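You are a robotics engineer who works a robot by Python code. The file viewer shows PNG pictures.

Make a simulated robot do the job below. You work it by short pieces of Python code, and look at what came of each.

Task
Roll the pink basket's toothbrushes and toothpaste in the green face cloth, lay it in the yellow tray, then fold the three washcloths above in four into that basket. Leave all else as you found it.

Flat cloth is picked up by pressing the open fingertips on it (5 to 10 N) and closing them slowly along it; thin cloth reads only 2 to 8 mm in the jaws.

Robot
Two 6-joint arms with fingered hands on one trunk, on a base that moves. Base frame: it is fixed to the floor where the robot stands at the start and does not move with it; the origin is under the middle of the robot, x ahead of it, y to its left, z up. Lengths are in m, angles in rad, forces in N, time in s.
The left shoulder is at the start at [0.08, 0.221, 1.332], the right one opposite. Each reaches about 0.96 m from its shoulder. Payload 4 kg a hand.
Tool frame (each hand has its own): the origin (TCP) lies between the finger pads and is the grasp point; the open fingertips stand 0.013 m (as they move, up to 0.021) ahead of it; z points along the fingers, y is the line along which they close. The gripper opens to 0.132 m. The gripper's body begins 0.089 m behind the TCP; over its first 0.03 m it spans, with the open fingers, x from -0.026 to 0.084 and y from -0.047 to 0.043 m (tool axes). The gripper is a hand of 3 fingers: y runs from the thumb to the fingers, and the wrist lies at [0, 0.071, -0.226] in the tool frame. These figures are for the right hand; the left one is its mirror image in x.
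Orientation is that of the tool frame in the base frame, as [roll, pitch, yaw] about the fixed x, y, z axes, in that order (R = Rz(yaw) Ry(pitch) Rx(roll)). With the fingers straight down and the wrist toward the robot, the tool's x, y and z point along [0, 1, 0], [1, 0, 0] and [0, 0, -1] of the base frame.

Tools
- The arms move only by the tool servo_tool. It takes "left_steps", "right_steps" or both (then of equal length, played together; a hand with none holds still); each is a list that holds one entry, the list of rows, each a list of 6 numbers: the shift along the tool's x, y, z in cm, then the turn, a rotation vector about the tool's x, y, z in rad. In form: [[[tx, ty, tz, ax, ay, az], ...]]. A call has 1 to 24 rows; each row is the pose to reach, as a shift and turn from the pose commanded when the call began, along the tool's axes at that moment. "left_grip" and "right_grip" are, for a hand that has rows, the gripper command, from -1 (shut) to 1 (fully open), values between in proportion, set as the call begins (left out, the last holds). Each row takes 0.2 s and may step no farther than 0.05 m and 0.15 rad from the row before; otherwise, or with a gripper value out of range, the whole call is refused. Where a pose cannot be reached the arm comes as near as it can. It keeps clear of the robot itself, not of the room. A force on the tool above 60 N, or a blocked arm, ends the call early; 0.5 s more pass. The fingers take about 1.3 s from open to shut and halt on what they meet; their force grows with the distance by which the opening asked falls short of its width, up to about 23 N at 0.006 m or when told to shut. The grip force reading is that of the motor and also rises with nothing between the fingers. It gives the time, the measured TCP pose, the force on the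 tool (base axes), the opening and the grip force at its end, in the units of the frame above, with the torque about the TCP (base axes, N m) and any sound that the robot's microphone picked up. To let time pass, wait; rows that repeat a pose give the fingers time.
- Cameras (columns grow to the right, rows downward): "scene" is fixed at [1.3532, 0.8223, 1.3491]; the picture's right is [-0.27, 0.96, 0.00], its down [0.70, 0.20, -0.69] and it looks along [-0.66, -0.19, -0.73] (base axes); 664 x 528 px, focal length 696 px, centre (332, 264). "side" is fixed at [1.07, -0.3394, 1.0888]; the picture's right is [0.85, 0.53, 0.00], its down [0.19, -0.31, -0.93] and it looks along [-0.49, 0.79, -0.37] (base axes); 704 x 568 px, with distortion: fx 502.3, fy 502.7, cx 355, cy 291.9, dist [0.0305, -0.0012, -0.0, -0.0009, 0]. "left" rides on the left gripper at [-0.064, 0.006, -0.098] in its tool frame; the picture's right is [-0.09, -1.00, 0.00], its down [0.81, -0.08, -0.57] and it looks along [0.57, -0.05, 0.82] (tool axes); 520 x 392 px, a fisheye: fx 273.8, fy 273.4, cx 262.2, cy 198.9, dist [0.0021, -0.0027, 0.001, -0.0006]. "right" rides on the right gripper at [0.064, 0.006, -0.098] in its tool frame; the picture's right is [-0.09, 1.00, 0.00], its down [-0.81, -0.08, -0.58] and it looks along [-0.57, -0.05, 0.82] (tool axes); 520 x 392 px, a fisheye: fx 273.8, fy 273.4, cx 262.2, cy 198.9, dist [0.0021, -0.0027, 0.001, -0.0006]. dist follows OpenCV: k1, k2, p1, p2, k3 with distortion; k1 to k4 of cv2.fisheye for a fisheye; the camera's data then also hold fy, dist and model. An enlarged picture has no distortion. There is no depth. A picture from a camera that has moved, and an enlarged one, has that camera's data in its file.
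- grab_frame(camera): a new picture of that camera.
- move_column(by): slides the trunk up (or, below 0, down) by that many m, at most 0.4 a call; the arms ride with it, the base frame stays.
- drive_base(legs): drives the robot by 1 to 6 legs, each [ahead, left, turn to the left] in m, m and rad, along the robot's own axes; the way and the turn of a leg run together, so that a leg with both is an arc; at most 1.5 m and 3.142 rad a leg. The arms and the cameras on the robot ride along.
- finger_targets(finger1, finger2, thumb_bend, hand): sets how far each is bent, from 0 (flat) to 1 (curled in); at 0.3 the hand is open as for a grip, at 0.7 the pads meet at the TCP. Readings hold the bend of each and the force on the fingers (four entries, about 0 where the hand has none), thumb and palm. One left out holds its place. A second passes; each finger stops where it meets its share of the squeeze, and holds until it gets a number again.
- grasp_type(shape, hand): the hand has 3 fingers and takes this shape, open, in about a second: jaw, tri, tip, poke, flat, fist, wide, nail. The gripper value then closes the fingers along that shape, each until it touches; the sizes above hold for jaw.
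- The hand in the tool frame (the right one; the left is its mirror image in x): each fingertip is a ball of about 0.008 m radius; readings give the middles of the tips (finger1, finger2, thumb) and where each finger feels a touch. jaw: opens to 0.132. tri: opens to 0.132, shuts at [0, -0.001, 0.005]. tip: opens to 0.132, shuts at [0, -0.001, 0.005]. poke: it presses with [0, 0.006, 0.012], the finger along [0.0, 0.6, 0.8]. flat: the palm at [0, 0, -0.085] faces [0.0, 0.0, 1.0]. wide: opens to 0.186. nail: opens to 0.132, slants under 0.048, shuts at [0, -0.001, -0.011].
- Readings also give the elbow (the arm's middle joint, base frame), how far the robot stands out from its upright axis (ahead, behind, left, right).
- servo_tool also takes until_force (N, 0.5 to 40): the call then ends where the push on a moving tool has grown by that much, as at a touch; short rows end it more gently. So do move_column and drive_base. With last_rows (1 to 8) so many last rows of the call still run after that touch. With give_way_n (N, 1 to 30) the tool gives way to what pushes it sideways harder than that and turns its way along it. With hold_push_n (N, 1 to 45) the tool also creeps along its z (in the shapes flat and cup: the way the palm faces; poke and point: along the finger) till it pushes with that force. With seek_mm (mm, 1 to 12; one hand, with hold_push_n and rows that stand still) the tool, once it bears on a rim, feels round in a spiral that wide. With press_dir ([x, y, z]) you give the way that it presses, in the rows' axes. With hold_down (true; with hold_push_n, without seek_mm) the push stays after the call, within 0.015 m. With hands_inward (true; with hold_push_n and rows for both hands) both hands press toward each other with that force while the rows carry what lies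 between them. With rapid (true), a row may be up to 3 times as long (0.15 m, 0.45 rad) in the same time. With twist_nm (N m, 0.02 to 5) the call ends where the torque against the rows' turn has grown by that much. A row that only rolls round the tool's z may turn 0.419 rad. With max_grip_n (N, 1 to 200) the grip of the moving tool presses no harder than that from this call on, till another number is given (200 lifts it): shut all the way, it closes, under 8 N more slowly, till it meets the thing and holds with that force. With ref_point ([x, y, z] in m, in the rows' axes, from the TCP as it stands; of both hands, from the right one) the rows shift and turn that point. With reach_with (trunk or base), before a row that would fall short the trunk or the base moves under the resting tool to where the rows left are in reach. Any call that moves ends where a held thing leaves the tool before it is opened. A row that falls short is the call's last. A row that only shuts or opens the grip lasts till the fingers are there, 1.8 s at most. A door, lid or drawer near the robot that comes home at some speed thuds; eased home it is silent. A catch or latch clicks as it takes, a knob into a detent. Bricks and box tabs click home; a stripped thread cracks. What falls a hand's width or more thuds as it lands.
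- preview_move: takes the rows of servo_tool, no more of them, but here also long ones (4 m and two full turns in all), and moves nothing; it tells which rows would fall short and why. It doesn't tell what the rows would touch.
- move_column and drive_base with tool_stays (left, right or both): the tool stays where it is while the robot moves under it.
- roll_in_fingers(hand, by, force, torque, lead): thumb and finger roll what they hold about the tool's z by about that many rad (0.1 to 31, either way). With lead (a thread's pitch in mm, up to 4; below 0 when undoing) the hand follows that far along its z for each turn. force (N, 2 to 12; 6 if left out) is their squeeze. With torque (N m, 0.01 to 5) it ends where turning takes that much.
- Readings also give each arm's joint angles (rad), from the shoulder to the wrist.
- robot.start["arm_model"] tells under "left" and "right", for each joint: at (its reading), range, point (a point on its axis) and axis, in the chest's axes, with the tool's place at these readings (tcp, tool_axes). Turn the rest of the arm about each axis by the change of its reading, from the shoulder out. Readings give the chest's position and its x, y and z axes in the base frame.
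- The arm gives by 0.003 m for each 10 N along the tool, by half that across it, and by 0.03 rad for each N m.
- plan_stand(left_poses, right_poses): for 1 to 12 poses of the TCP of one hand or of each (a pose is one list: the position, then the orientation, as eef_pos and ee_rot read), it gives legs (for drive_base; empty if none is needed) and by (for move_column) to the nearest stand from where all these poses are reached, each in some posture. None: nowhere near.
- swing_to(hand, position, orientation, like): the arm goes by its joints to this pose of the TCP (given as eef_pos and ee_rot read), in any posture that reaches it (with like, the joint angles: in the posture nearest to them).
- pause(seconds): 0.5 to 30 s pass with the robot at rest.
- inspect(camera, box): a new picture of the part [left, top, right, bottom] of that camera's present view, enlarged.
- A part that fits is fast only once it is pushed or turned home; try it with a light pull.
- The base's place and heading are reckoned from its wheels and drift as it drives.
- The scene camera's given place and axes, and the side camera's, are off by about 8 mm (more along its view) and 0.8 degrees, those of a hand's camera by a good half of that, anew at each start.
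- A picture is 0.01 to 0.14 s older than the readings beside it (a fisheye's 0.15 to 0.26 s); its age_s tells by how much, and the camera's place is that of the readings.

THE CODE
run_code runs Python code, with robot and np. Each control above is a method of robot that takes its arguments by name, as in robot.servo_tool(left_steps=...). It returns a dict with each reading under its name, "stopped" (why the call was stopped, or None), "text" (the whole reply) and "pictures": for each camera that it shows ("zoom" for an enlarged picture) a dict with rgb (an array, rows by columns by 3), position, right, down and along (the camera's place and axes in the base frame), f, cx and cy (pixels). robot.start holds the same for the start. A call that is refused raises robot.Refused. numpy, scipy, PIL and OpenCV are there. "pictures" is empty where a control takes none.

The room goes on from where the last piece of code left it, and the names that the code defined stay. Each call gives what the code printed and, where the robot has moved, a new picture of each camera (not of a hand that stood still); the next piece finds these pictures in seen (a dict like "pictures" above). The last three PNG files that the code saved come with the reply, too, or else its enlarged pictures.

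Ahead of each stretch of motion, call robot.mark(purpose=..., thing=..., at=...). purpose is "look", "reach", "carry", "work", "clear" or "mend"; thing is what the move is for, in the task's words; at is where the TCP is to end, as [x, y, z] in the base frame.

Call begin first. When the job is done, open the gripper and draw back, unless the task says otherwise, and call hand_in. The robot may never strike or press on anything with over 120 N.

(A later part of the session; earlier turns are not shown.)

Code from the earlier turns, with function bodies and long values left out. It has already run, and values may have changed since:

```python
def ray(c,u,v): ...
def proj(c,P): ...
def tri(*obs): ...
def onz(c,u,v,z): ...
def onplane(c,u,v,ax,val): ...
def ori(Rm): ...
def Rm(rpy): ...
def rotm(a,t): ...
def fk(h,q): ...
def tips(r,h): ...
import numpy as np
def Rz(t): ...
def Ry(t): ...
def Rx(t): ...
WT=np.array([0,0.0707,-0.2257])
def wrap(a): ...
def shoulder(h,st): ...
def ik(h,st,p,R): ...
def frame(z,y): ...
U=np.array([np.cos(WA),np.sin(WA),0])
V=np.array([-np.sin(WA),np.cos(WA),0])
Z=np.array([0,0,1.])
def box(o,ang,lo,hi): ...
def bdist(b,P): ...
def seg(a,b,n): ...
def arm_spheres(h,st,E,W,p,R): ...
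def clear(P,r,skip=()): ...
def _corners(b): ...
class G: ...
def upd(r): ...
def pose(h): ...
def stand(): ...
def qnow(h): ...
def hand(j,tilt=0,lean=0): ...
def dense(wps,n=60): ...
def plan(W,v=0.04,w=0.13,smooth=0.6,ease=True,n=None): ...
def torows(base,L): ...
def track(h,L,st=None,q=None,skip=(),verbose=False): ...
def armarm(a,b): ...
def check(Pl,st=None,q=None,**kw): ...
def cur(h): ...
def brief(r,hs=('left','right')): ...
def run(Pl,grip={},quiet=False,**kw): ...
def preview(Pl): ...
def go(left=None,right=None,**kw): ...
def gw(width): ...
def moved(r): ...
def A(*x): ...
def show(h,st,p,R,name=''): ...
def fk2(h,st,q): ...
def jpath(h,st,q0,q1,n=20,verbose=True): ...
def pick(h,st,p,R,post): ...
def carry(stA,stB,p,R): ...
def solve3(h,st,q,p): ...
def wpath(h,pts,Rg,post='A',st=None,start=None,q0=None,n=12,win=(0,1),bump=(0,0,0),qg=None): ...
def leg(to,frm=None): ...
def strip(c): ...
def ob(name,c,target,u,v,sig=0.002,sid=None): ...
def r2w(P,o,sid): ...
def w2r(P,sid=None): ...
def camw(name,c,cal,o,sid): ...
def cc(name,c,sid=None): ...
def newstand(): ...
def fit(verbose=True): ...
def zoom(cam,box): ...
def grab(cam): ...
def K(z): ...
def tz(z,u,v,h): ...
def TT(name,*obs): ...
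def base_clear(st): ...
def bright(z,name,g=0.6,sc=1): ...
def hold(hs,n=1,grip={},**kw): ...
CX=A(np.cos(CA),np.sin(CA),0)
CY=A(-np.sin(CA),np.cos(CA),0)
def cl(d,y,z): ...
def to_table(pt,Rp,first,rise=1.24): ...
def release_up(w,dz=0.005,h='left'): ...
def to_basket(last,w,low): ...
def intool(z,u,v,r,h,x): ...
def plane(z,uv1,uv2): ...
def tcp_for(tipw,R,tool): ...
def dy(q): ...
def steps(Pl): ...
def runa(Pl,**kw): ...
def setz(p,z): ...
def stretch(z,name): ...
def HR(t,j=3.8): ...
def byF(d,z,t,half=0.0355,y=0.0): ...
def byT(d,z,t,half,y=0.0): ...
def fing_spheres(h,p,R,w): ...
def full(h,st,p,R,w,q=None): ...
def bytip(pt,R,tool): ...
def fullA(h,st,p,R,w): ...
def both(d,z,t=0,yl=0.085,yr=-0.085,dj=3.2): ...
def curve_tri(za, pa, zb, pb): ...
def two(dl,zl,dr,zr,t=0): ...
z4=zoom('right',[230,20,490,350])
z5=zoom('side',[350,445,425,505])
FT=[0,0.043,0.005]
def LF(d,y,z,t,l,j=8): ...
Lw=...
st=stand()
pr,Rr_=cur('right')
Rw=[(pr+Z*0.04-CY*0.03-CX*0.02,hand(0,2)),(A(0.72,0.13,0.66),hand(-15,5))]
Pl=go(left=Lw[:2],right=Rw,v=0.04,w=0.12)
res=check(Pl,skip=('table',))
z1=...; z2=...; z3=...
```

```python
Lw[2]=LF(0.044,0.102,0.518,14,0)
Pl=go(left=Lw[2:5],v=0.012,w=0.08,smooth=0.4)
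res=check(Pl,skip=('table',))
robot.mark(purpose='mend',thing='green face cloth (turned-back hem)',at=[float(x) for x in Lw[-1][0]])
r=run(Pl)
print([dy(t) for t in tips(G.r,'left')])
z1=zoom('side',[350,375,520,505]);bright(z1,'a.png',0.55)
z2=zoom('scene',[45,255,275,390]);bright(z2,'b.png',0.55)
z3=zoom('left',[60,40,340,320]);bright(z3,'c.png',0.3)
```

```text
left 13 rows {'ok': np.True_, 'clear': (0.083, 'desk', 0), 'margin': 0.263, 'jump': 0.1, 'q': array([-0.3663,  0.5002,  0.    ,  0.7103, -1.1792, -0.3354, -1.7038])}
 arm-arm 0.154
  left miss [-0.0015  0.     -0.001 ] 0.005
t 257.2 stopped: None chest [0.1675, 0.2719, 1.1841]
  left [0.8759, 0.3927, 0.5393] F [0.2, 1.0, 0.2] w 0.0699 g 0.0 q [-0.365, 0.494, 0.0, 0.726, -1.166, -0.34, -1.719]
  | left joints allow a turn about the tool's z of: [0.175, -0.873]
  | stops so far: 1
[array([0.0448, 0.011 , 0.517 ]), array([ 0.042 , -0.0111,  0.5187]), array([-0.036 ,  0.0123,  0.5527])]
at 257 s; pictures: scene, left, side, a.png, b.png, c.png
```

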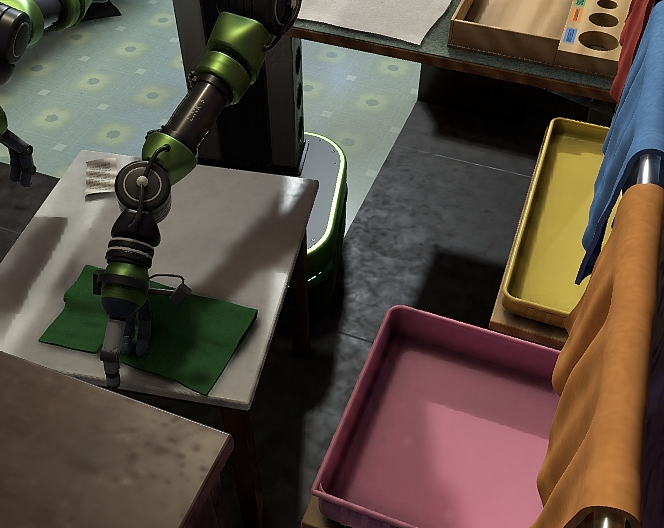

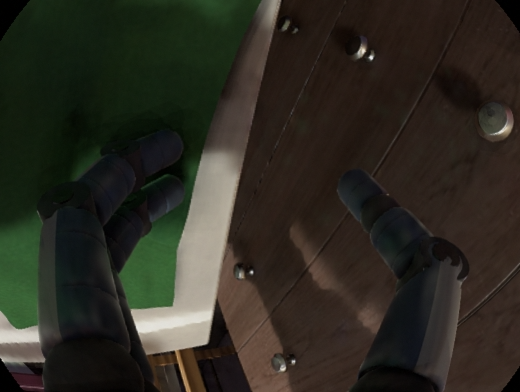

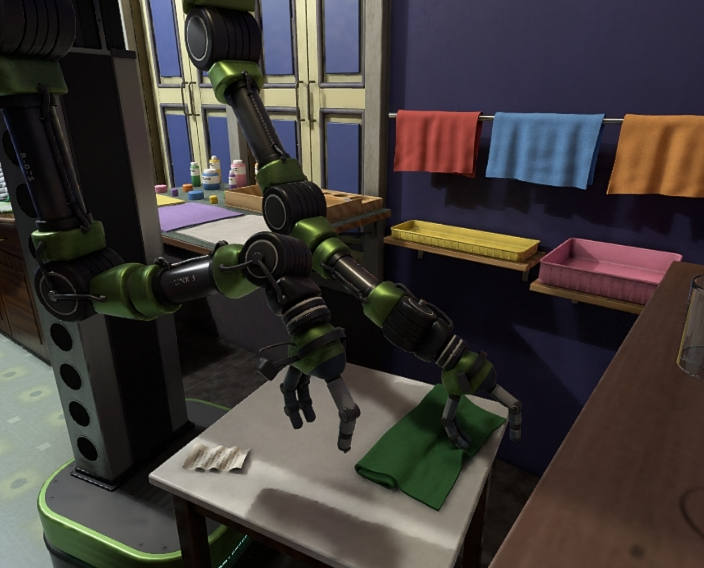

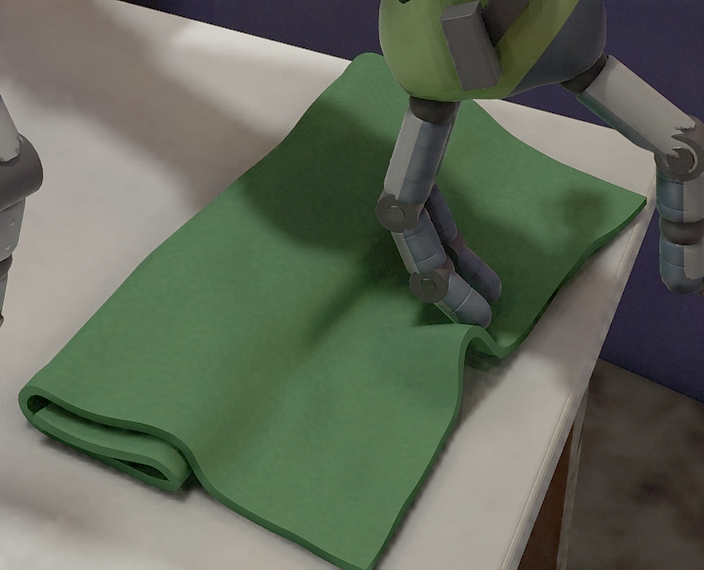

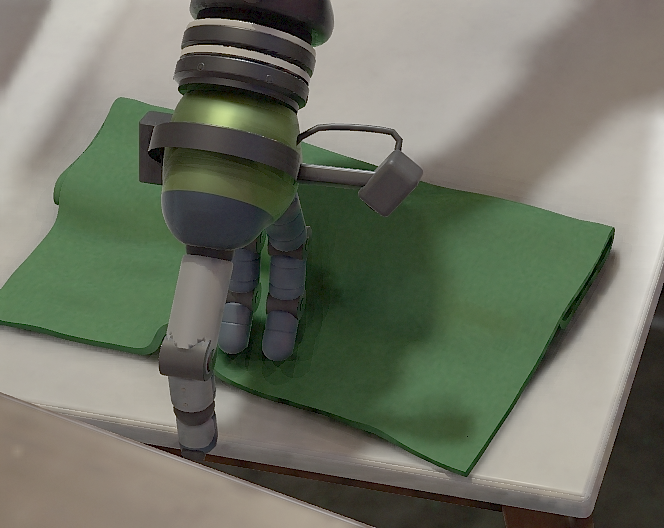

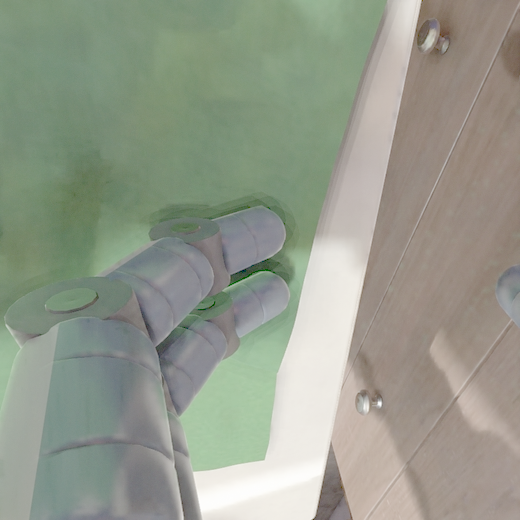

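```python
z4=zoom('right',[200,160,400,360]);bright(z4,'a.png',0.4)
zt1=zoom('scene',[490,105,650,345]);bright(zt1,'b.png',0.6)
zt2=zoom('side',[380,200,550,285]);bright(zt2,'c.png',0.6)
print('front')
for u,v in[(122,97),(165,106),(310,143),(420,181),(520,204),(580,220),(613,229)]: print(dy(tz(z2,u,v,0.527)))
for u,v in[(22,392),(75,335),(135,268),(200,210),(280,142),(350,62)]: print('side',dy(tz(z1,u,v,0.524)))
print('rear foot')
for u,v in[(205,485),(260,425),(310,365),(350,315),(390,275)]: print(dy(tz(z1,u,v,0.507)))
print('tail edge')
for u,v in[(372,568),(440,450),(505,352),(590,252),(645,200)]: print(dy(tz(z1,u,v,0.504)))
print(zt1['rgb'].shape,zt2['rgb'].shape)
```

```text
front
[ 0.1767 -0.1367  0.527 ]
[ 0.1756 -0.1102  0.527 ]
[ 0.1671 -0.0206  0.527 ]
[0.1542 0.0479 0.527 ]
[0.1504 0.1057 0.527 ]
[0.1467 0.1403 0.527 ]
[0.1446 0.1591 0.527 ]
side [ 0.1808 -0.148   0.524 ]
side [ 0.1781 -0.1078  0.524 ]
side [ 0.1755 -0.0568  0.524 ]
side [ 0.1679 -0.0058  0.524 ]
side [0.1565 0.0608 0.524 ]
side [0.1521 0.1428 0.524 ]
rear foot
[ 0.1043 -0.1422  0.507 ]
[ 0.0984 -0.1017  0.507 ]
[ 0.094  -0.0589  0.507 ]
[ 0.0906 -0.021   0.507 ]
[0.0846 0.0131 0.507 ]
tail edge
[ 0.035  -0.1481  0.504 ]
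[ 0.0323 -0.0774  0.504 ]
[ 0.0266 -0.0086  0.504 ]
[0.0125 0.0757 0.504 ]
[0.    0.127 0.504]
(528, 664, 3) (570, 704, 3)
at 257 s; pictures: a.png, b.png, c.png
```

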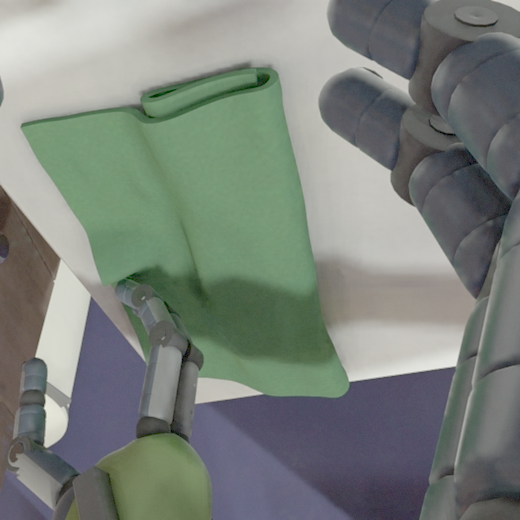

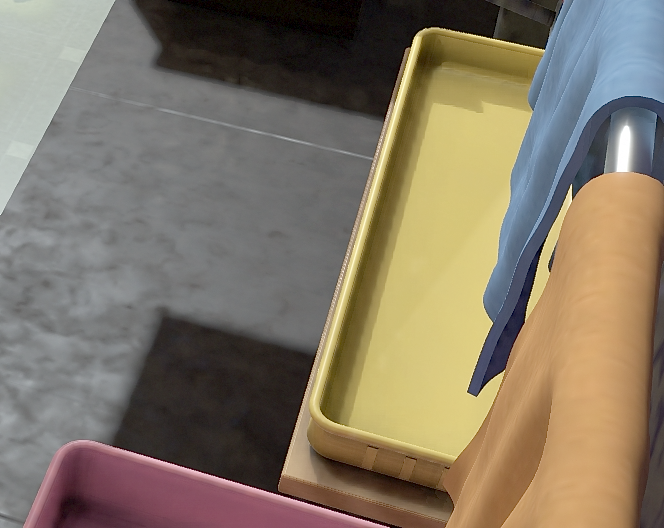

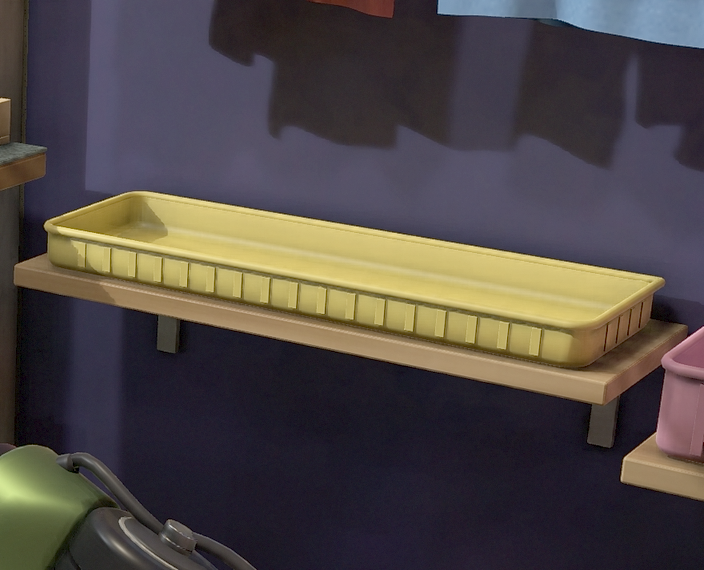

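```python
P1=TT('shelf FR top',(zt1,279,480),(zt2,608,375));P2=TT('shelf FL top',(zt1,406,49),(zt2,14,265))
P3=TT('rim FR corner',(zt1,316,412),(zt2,577,326));P4=TT('rim FL corner',(zt1,423,33),(zt2,49,225))
def uv(P): return np.round([(P-A(0.83,1.012,0))@U,-(P-A(0.83,1.012,0))@V,P[2]],4)   # along wall, off the wall, z
for P in(P1,P2,P3,P4): print(uv(P))
h=0.5*(P3[2]+P4[2])
print('rim front', [uv(tz(zt1,u,v,h)) for u,v in[(322,380),(365,220),(412,60)]],[uv(tz(zt2,u,v,h)) for u,v in[(100,238),(300,277),(520,318)]])
print('rim back',[uv(tz(zt2,u,v,h)) for u,v in[(160,196),(400,237),(640,277)]])
print('rim left',[uv(tz(zt1,u,v,h)) for u,v in[(450,33),(530,50)]],uv(tz(zt2,90,209,h)),'right',[uv(tz(zt1,u,v,h)) for u,v in[(350,432),(440,458)]],uv(tz(zt2,630,304,h)))
print('shelf BR',uv(tz(zt2,688,325,P1[2])))
print('--- roll')
for u,v in[(272,72),(287,130),(300,200),(318,270),(330,335),(347,385)]: print('front rc',dy(tz(z4,u,v,0.515)))
for u,v in[(148,120),(160,180),(180,230),(200,290)]: print('rear rc',dy(tz(z4,u,v,0.507)))
```

```text
shelf FR top [0.7974 0.8686 0.7034] 0.0031
shelf FL top [0.3784 0.905  0.7001] 0.0011
rim FR corner [0.7709 0.8799 0.7285] 0.0004
rim FL corner [0.4016 0.9114 0.7306] 0.001
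[-0.019   0.1458  0.7034]
[-0.4395  0.149   0.7001]
[-0.0464  0.137   0.7285]
[-0.4171  0.1405  0.7306]
rim front [array([-0.0701,  0.1388,  0.7296]), array([-0.2092,  0.1415,  0.7296]), array([-0.3826,  0.1422,  0.7296])] [array([-0.3748,  0.1425,  0.7296]), array([-0.2225,  0.1464,  0.7296]), array([-0.0774,  0.1463,  0.7296])]
rim back [array([-0.406 ,  0.0127,  0.7296]), array([-0.2165,  0.0138,  0.7296]), array([-0.053 ,  0.0124,  0.7296])]
rim left [array([-0.4238,  0.123 ,  0.7296]), array([-0.4241,  0.0692,  0.7296])] [-0.4246  0.0779  0.7296] right [array([-0.0387,  0.1174,  0.7296]), array([-0.0384,  0.0702,  0.7296])] [-0.0364  0.0765  0.7296]
shelf BR [-0.02    0.0094  0.7034]
--- roll
front rc [ 0.1848 -0.1443  0.515 ]
front rc [ 0.1811 -0.1056  0.515 ]
front rc [ 0.1731 -0.0517  0.515 ]
front rc [0.1663 0.0143 0.515 ]
front rc [0.1556 0.0882 0.515 ]
front rc [0.1513 0.1583 0.515 ]
rear rc [ 0.1097 -0.1324  0.507 ]
rear rc [ 0.0974 -0.0872  0.507 ]
rear rc [ 0.0917 -0.0415  0.507 ]
rear rc [0.081  0.0217 0.507 ]
at 257 s; pictures: none, as the robot has not moved
```

```python
G.cmd={}
pl,Rl=cur('left')
Rp=hand(-3,-2.5);Pp=cl(0.129,0.0,0.5195)
Lw=[(pl+Z*0.028,hand(9,20,-5)),(cl(0.085,0.002,0.572),hand(2,8,-2)),(cl(0.127,0.0,0.556),Rp),(Pp,Rp)]
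Pl=go(left=Lw,v=0.03,w=0.12)
res=check(Pl,skip=('table',));print([q[4:].round(2) for q in res['left']['qs']])
pv=preview(Pl)
if res['left']['ok'] and 'short' not in pv['text']:
    robot.mark(purpose='reach',thing='rolled green face cloth',at=[float(x) for x in Pp])
    r=run(Pl,grip={'left':gw(0.094)})
    print([dy(t) for t in tips(G.r,'left')])
    z1=zoom('side',[350,375,520,505]);bright(z1,'a.png',0.55)
    z2=zoom('scene',[35,255,275,400]);bright(z2,'b.png',0.55)
    z4=zoom('right',[200,160,400,360]);bright(z4,'c.png',0.4)
```

```text
left 9 rows {'ok': np.True_, 'clear': (0.027, 'desk', 5), 'margin': 0.131, 'jump': 0.34, 'q': array([-0.3866,  0.343 ,  0.    ,  1.0545, -0.172 , -0.7584, -2.8614])}
 arm-arm 0.137
[array([-0.95, -0.37, -1.95]), array([-0.64, -0.46, -2.29]), array([-0.45, -0.55, -2.51]), array([-0.33, -0.65, -2.65]), array([-0.25, -0.74, -2.76]), array([-0.19, -0.81, -2.84]), array([-0.17, -0.83, -2.87]), array([-0.17, -0.79, -2.87]), array([-0.17, -0.76, -2.86])]
preview: every row is in reach
left fingertips at the last pose, as now bent (base frame): [[0.712, 0.393, 0.517], [0.711, 0.369, 0.517], [0.798, 0.376, 0.514]]
  left miss [ 0.0002 -0.0005  0.0016] 0.002
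t 259.5 stopped: None chest [0.1674, 0.2718, 1.1841]
  left [0.7541, 0.3777, 0.5211] F [0.2, 0.9, -0.1] w 0.0932 g 0.1 q [-0.384, 0.34, 0.0, 1.065, -0.171, -0.766, -2.862]
  | left joints allow a turn about the tool's z of: [0.0, -1.396]
  | stops so far: 1
[array([0.182 , 0.0179, 0.5182]), array([ 0.1841, -0.006 ,  0.518 ]), array([ 0.0732, -0.0068,  0.5147])]
at 259 s; pictures: scene, left, side, a.png, b.png, c.png
```

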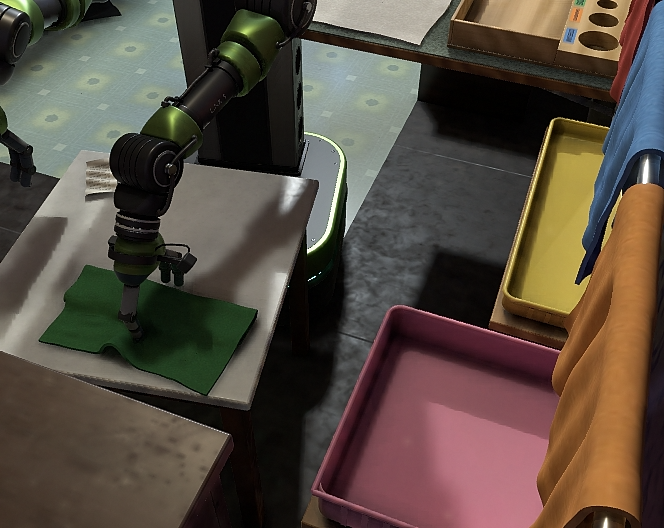

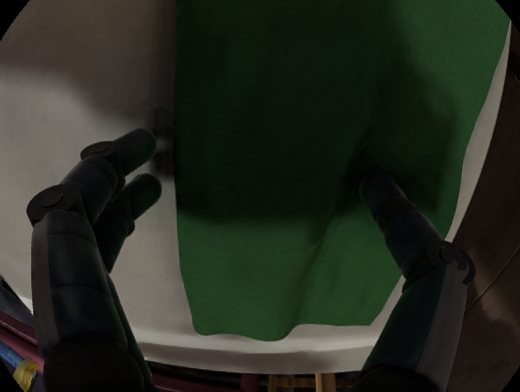

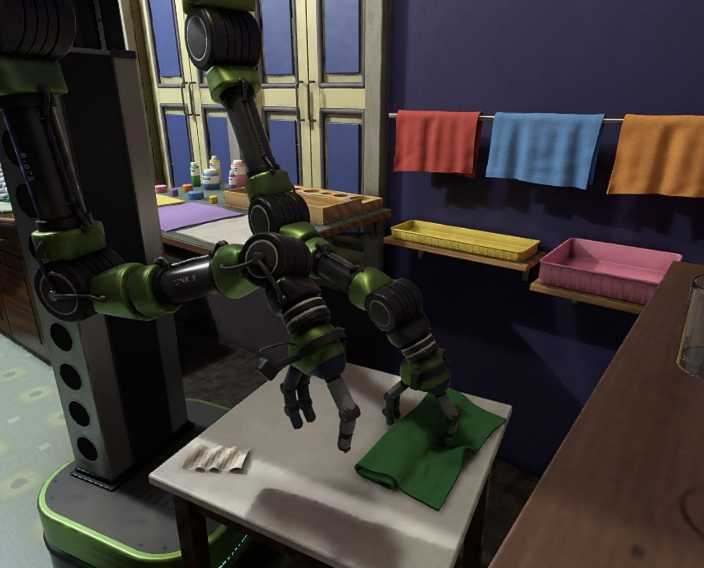

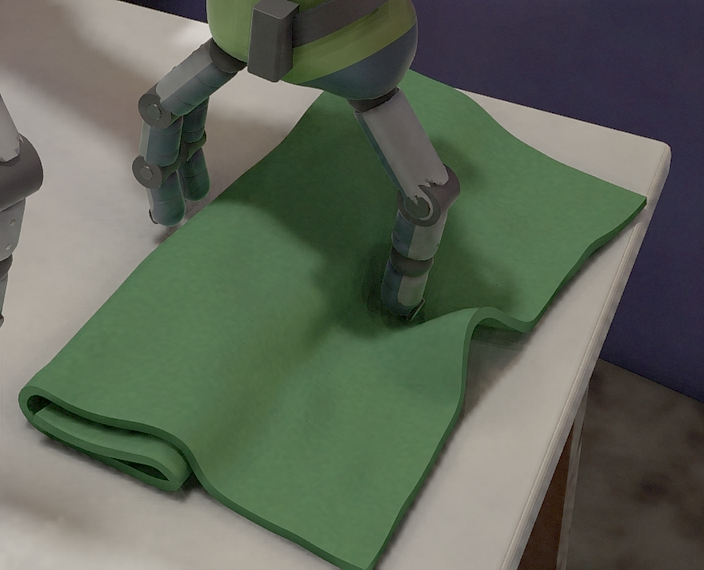

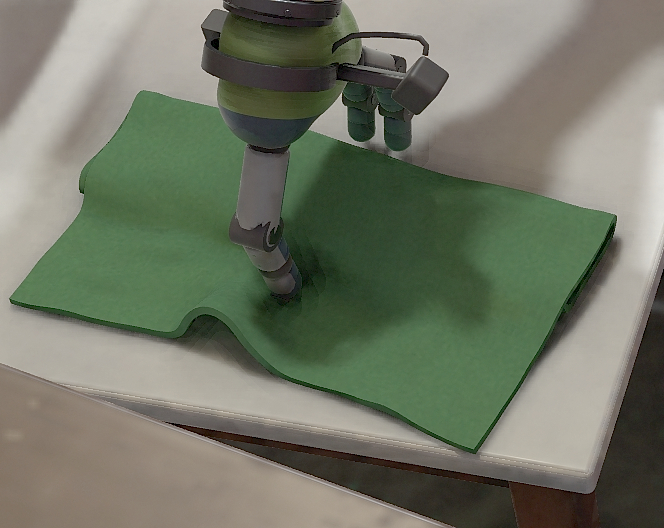

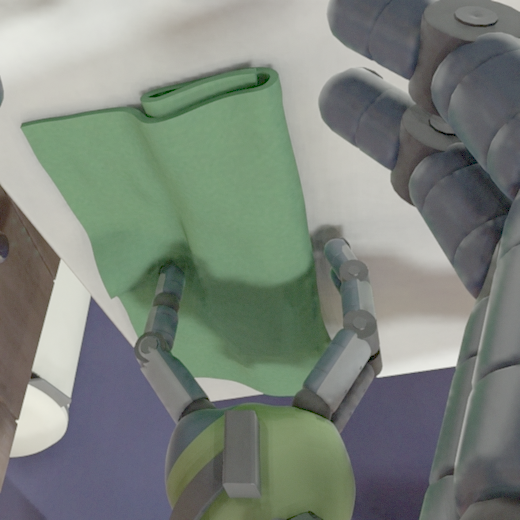

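```python
pl,Rl=pose('left');G.cmd={}
robot.mark(purpose='reach',thing='rolled green face cloth',at=[float(x) for x in pl-Z*0.002])
r=run({'left':[(pl-Z*0.002-CX*0.002,Rl)]*5},grip={'left':gw(0.02)},max_grip_n=12)
print([dy(t) for t in tips(G.r,'left')],G.r['left_finger forces'])
z1=zoom('side',[350,375,520,505]);bright(z1,'a.png',0.55)
z2=zoom('scene',[35,255,275,400]);bright(z2,'b.png',0.55)
z4=zoom('right',[200,160,400,360]);bright(z4,'c.png',0.4)
```

```text
left miss [ 0.0006  0.0006 -0.0002] 0.0
t 260.9 stopped: None chest [0.1674, 0.2719, 1.184]
  left [0.7527, 0.3782, 0.5189] F [1.3, 0.3, 1.3] w 0.0529 g 12.3 q [-0.384, 0.337, 0.0, 1.065, -0.173, -0.761, -2.859]
  | left joints allow a turn about the tool's z of: [0.0, -1.396]
  | stops so far: 1
[array([0.1622, 0.0156, 0.5146]), array([ 0.1654, -0.0075,  0.515 ]), array([ 0.0944, -0.0043,  0.5124])] [0.1, 0.0, 0.1, 0.0, 0.0, 0.0]
at 261 s; pictures: scene, left, side, a.png, b.png, c.png
```

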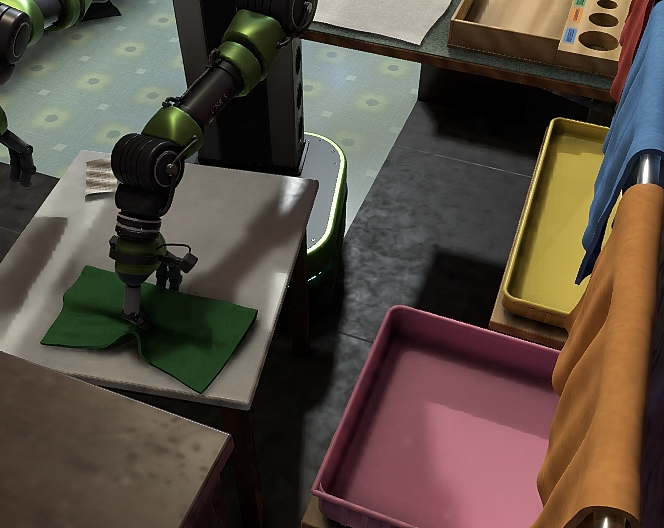

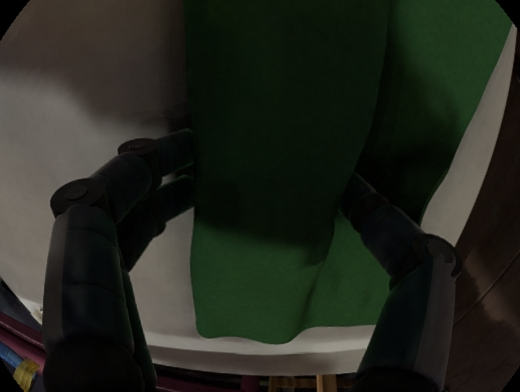

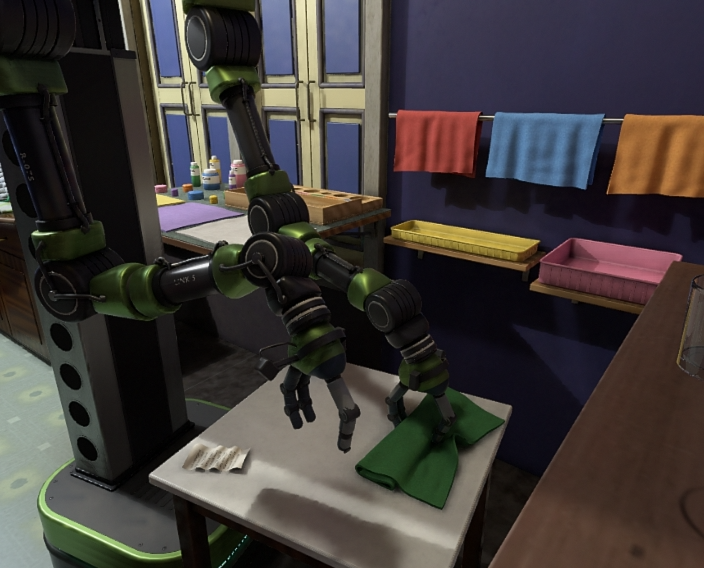

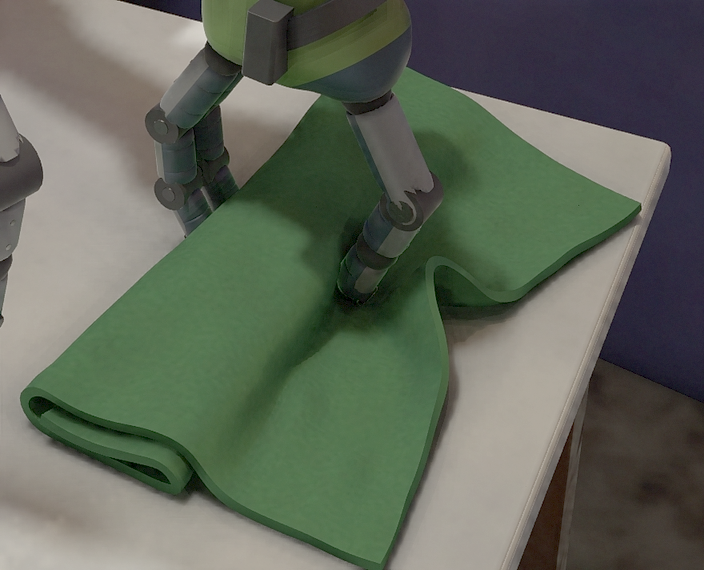

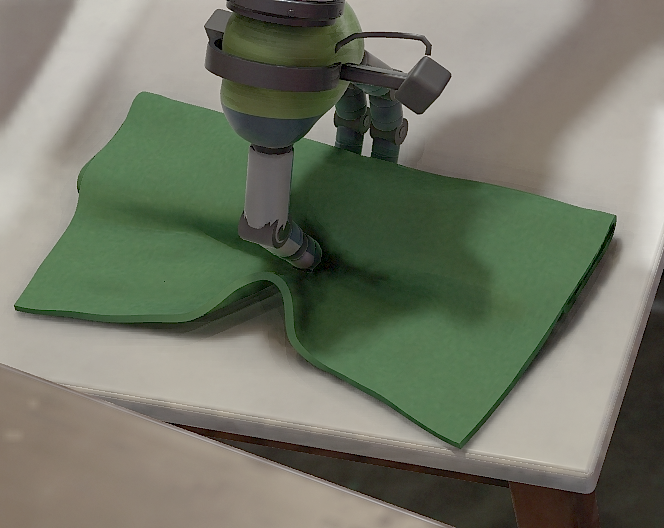

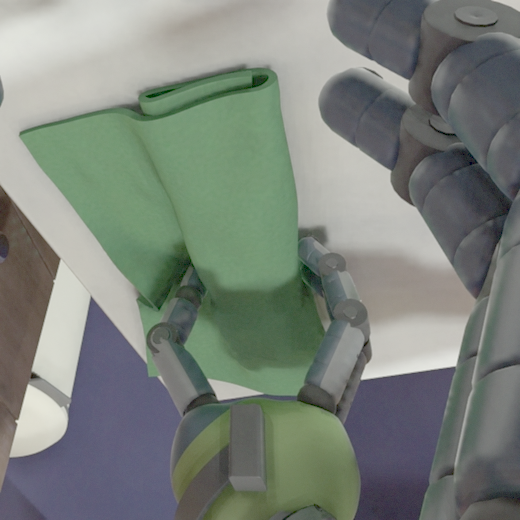

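```python
robot.mark(purpose='carry',thing='rolled green face cloth',at=[0.606,0.968,0.733])
r=moved(robot.move_column(by=0.045))
print([dy(t) for t in tips(G.r,'left')],G.r['left_ft_torque'])
z1=zoom('side',[350,360,520,510]);bright(z1,'a.png',0.55)
z2=zoom('scene',[25,245,275,400]);bright(z2,'b.png',0.55)
z4=zoom('right',[200,160,400,360]);bright(z4,'c.png',0.4)
```

```text
t 262.2 stopped: None chest [0.1683, 0.2717, 1.2294]
  left [0.7525, 0.3782, 0.5628] F [-0.2, 1.1, -0.4] w 0.0338 g 12.0 q [-0.384, 0.337, 0.0, 1.063, -0.173, -0.761, -2.861]
  right [0.7193, 0.1283, 0.7065] F [-0.3, -0.4, 0.1] w 0.0702 g 0.0 q [-0.11, -0.019, 0.0, 1.909, -0.382, -1.201, -2.621]
  | stops so far: 1
[0.1682, 0.2698, 0.14]
[array([0.1518, 0.015 , 0.5604]), array([ 0.1545, -0.0089,  0.5583]), array([ 0.1088, -0.003 ,  0.56  ])] [0.0, 0.0, 0.01]
at 263 s; pictures: scene, right, left, side, a.png, b.png, c.png
```

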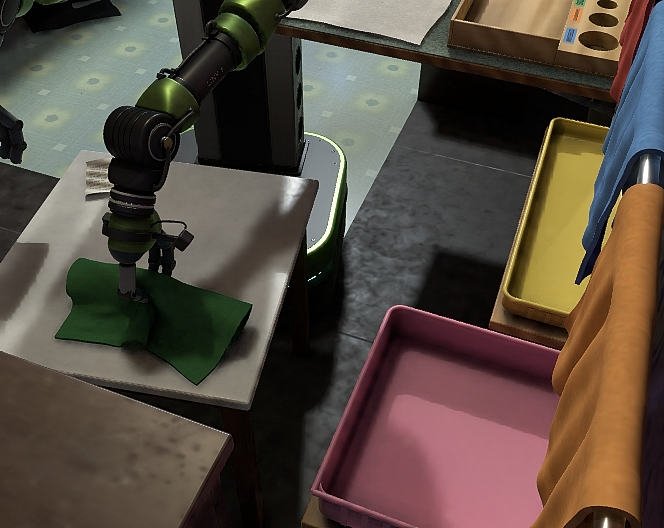

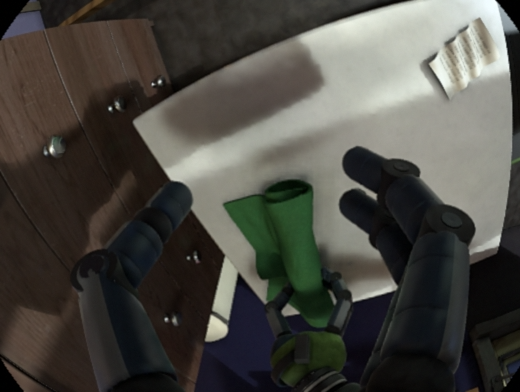

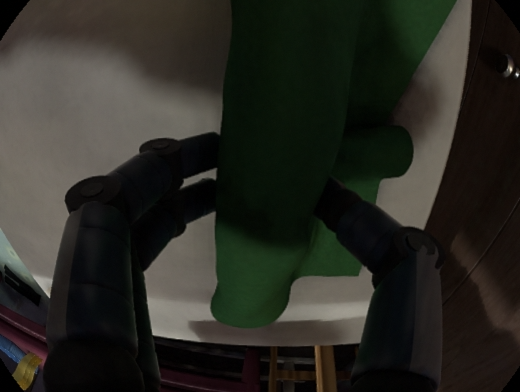

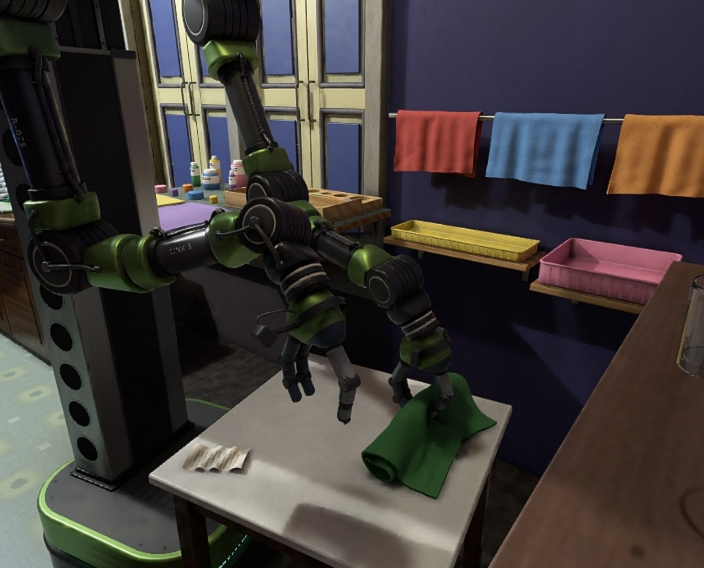

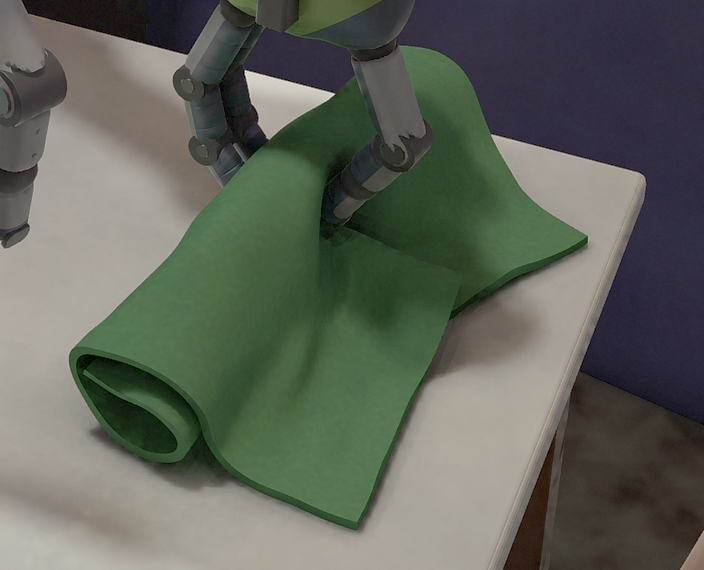

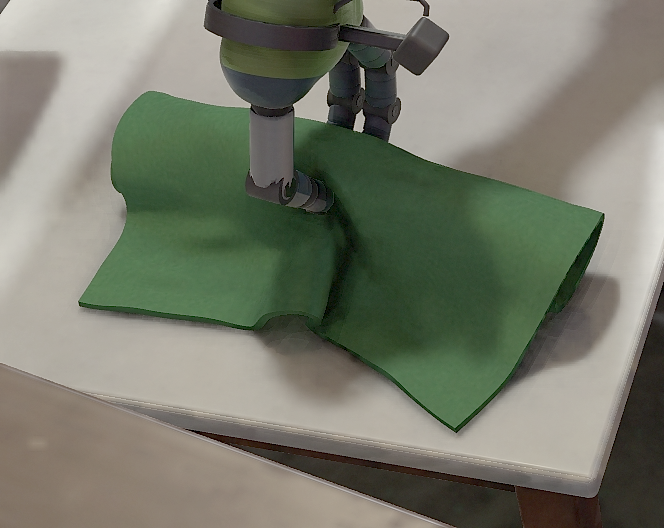

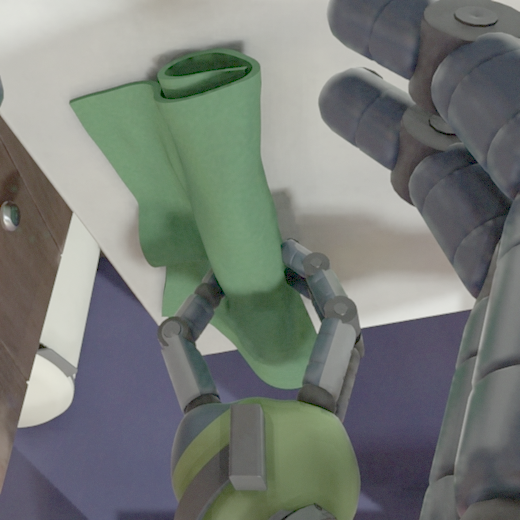

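```python
r=moved(robot.move_column(by=0.075))
print([dy(t) for t in tips(G.r,'left')],G.r['left_ft_torque'])
z1=zoom('side',[350,310,520,480]);bright(z1,'a.png',0.55)
z2=zoom('scene',[0,215,260,385]);bright(z2,'b.png',0.55)
z4=zoom('right',[200,160,400,360]);bright(z4,'c.png',0.4)
```

```text
t 264.7 stopped: None chest [0.1689, 0.2708, 1.3062]
  left [0.752, 0.378, 0.6376] F [0.7, -0.5, -1.6] w 0.03 g 11.7 q [-0.384, 0.339, 0.0, 1.061, -0.175, -0.759, -2.859]
  right [0.7194, 0.1302, 0.7822] F [-0.5, -0.3, 1.1] w 0.0702 g 0.0 q [-0.11, -0.019, 0.0, 1.908, -0.382, -1.199, -2.621]
  | stops so far: 1
[0.1682, 0.2698, 0.14]
[array([0.1519, 0.0143, 0.6337]), array([ 0.1551, -0.0091,  0.6331]), array([ 0.1099, -0.0031,  0.6338])] [0.01, 0.0, -0.02]
at 265 s; pictures: scene, right, left, side, a.png, b.png, c.png
```

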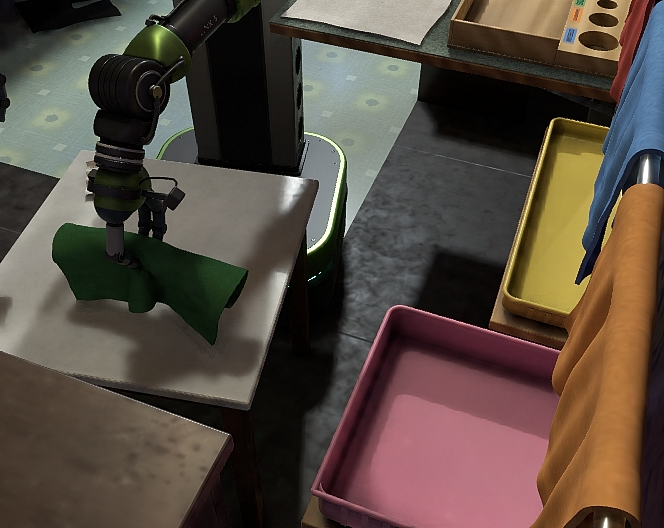

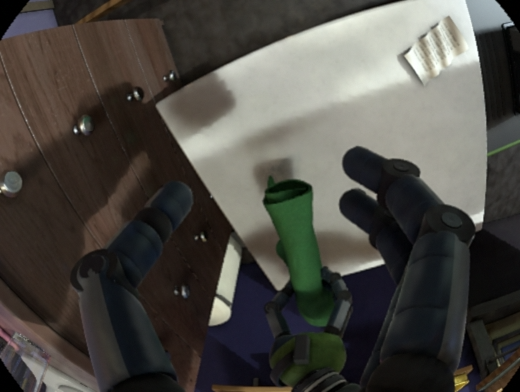

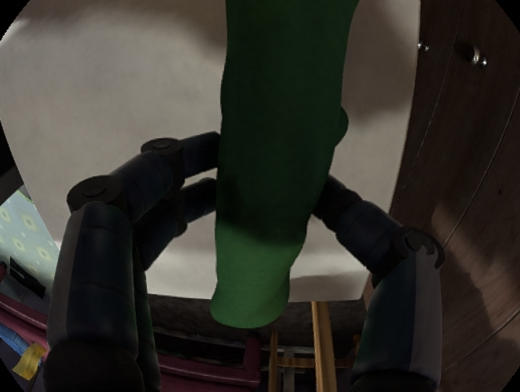

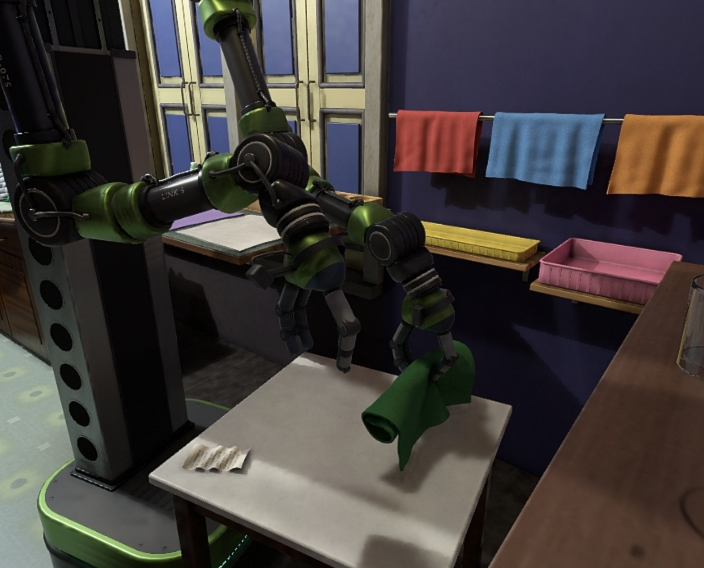

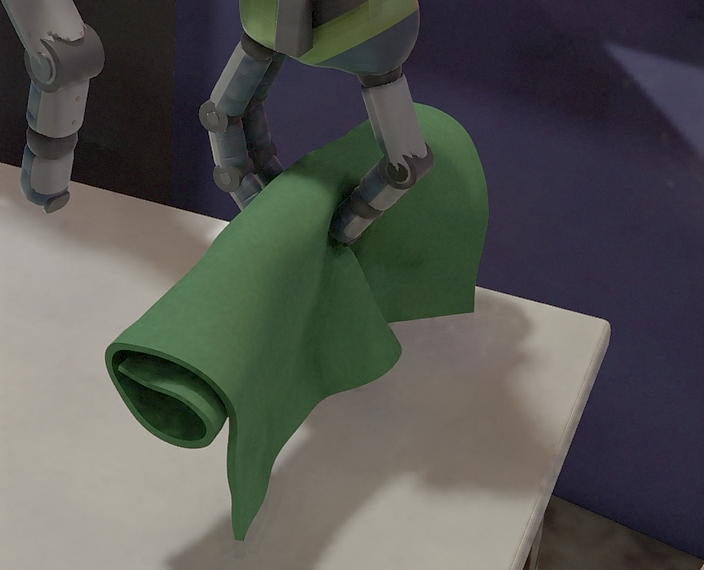

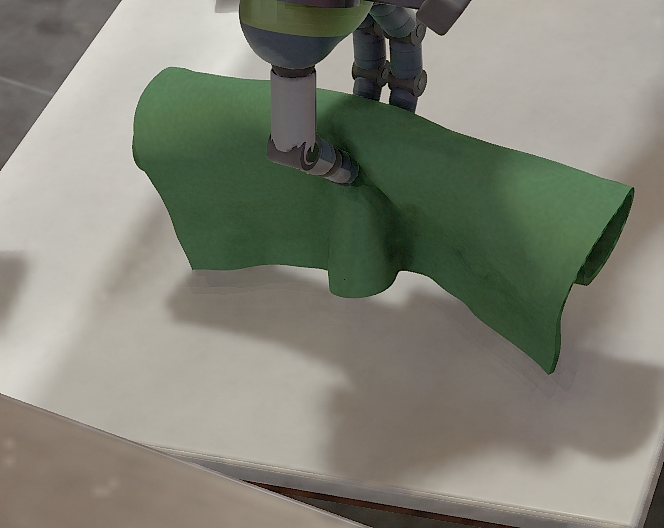

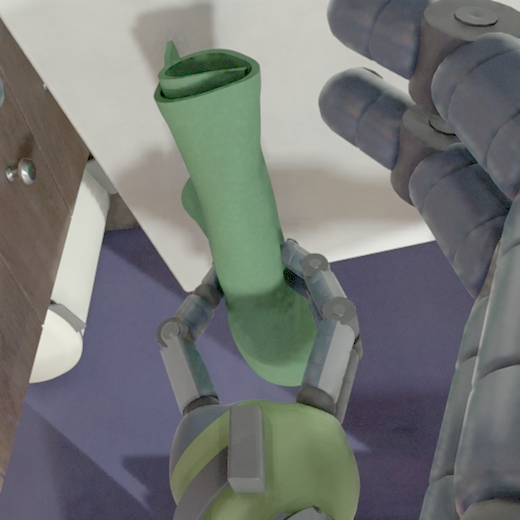

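```python
pl,Rl=pose('left');Rh=Rz(np.radians(-3))
def rel(P,n): print('   ',n,'(to thumb side, left, up)',np.round(Rh.T@(P-pl),3))
rel(TT('tail corner R',(z1,240,540),(z2,193,269),(z4,170,41)),'tailR')
rel(TT('tail corner L',(z1,473,312),(z2,551,373)),'tailL')
rel(TT('rib',(z1,398,360),(z2,355,296)),'rib')
rel(TT('R end bottom',(z1,190,446),(z4,207,50)),'Rbot')
rel(TT('R end top-front',(z1,112,346),(z4,257,80),(z2,170,68)),'Rtop')
rel(TT('R end rear',(z1,226,395),(z4,158,96),(z2,135,130)),'Rrear')
rel(TT('L end top',(z1,420,104),(z2,632,188)),'Ltop')
c2=K(z2);o,dn=ray(c2,590,283)[:2]
for yy in(0.14,0.15):
    t=(yy-(Rh.T@(o-pl))[1])/(Rh.T@dn)[1];rel(o+t*dn,'Lbot')
print(G.r['left_width'])
```

```text
tail corner R [0.7824 0.258  0.5213] 0.0041
    tailR (to thumb side, left, up) [ 0.037 -0.118 -0.116]
tail corner L [0.8055 0.4989 0.5266] 0.0029
    tailL (to thumb side, left, up) [ 0.047  0.124 -0.111]
rib [0.8059 0.3838 0.5603] 0.0007
    rib (to thumb side, left, up) [ 0.054  0.009 -0.077]
R end bottom [0.7514 0.2529 0.5654] 0.004
    Rbot (to thumb side, left, up) [ 0.006 -0.125 -0.072]
R end top-front [0.7204 0.2369 0.6245] 0.0036
    Rtop (to thumb side, left, up) [-0.024 -0.143 -0.013]
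R end rear [0.7748 0.2401 0.6185] 0.0048
    Rrear (to thumb side, left, up) [ 0.03  -0.137 -0.019]
L end top [0.7483 0.5359 0.6321] 0.0048
    Ltop (to thumb side, left, up) [-0.012  0.157 -0.005]
    Lbot (to thumb side, left, up) [ 0.014  0.14  -0.057]
    Lbot (to thumb side, left, up) [ 0.03   0.15  -0.034]
0.03
at 265 s; pictures: none, as the robot has not moved
```

```python
W0=A(0.83,1.012,0)
def wl(a,o,z): return W0+U*a-V*o+Z*z
JW=84.6;aT=-0.236
G.cmd={}
Lw=[(A(0.70,0.50,0.73),hand(22,4)),(A(0.61,0.67,0.80),hand(62,12)),(wl(aT,0.26,0.812),hand(JW,20)),(wl(aT,0.205,0.803),hand(JW,27))]
Pl=go(left=Lw,v=0.034,w=0.11,smooth=1.0)
res=check(Pl,skip=('table',));pv=preview(Pl)
Lw2=[(wl(aT,0.13,0.797),hand(JW,32)),(wl(aT,0.10,0.788),hand(JW,32)),(wl(aT,0.082,0.770),hand(JW,27)),(wl(aT,0.072,0.752),hand(JW,22)),(wl(aT,0.07,0.732),hand(JW,20))]
for p,R in Lw2: show('left',stand(),p,R)
if res['left']['ok'] and res['left']['clear'][0]>0.02 and 'short' not in pv['text']:
    robot.mark(purpose='carry',thing='rolled green face cloth',at=[float(x) for x in Lw2[-1][0]])
    r=run(Pl)
    z1=zoom('side',[380,150,560,320]);bright(z1,'a.png',0.55)
    z2=zoom('scene',[400,60,640,345]);bright(z2,'b.png',0.55)
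```

```text
left 19 rows {'ok': np.True_, 'clear': (0.09, 'desk', 14), 'margin': 0.178, 'jump': 0.15, 'q': array([ 0.3076,  0.002 ,  0.    ,  1.7964, -1.018 , -1.1866, -2.0211])}
 arm-arm 0.151
preview: every row is in reach
left fingertips at the last pose, as now bent (base frame): [[0.563, 0.814, 0.79], [0.587, 0.811, 0.789], [0.578, 0.851, 0.811]]
 d=0.547 
    [ 0.4335  0.0895  0.      1.6332 -1.086  -1.0054 -1.9755] 0.93 0.096 desk
    [0.4335 0.0895 0.     1.6332 2.0556 1.0054 1.1661] 0.81 0.096 desk
 d=0.567 
    [ 0.4877  0.1409  0.      1.5435 -1.0848 -0.94   -1.9648] 1.0 0.101 desk
    [0.4877 0.1409 0.     1.5435 2.0568 0.94   1.1768] 0.81 0.101 desk
 d=0.586 
    [ 0.5405  0.2014  0.      1.4566 -0.977  -0.9174 -2.0297] 0.97 0.089 wall
    [0.5405 0.2014 0.     1.4566 2.1646 0.9174 1.1119] 0.7 0.089 wall
 d=0.603 
    [ 0.5787  0.2532  0.      1.3741 -0.8782 -0.9094 -2.0871] 0.91 0.07 wall
    [0.5787 0.2532 0.     1.3741 2.2634 0.9094 1.0545] 0.6 0.07 wall
 d=0.617 
    [ 0.5908  0.2748  0.      1.3007 -0.8642 -0.8838 -2.0707] 0.93 0.063 trayshelf
    [0.5908 0.2748 0.     1.3007 2.2774 0.8838 1.0709] 0.58 0.063 trayshelf
  left miss [0.0011 0.0012 0.0009] 0.008
t 269.8 stopped: None chest [0.1688, 0.2716, 1.3055]
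  left [0.5769, 0.8313, 0.8039] F [0.1, 0.5, -1.6] w 0.0298 g 12.3 q [0.311, 0.009, 0.0, 1.803, -1.007, -1.196, -2.037]
  | left joints allow a turn about the tool's z of: [0.698, -1.222]
  | stops so far: 1
at 270 s; pictures: scene, left, side, a.png, b.png
```

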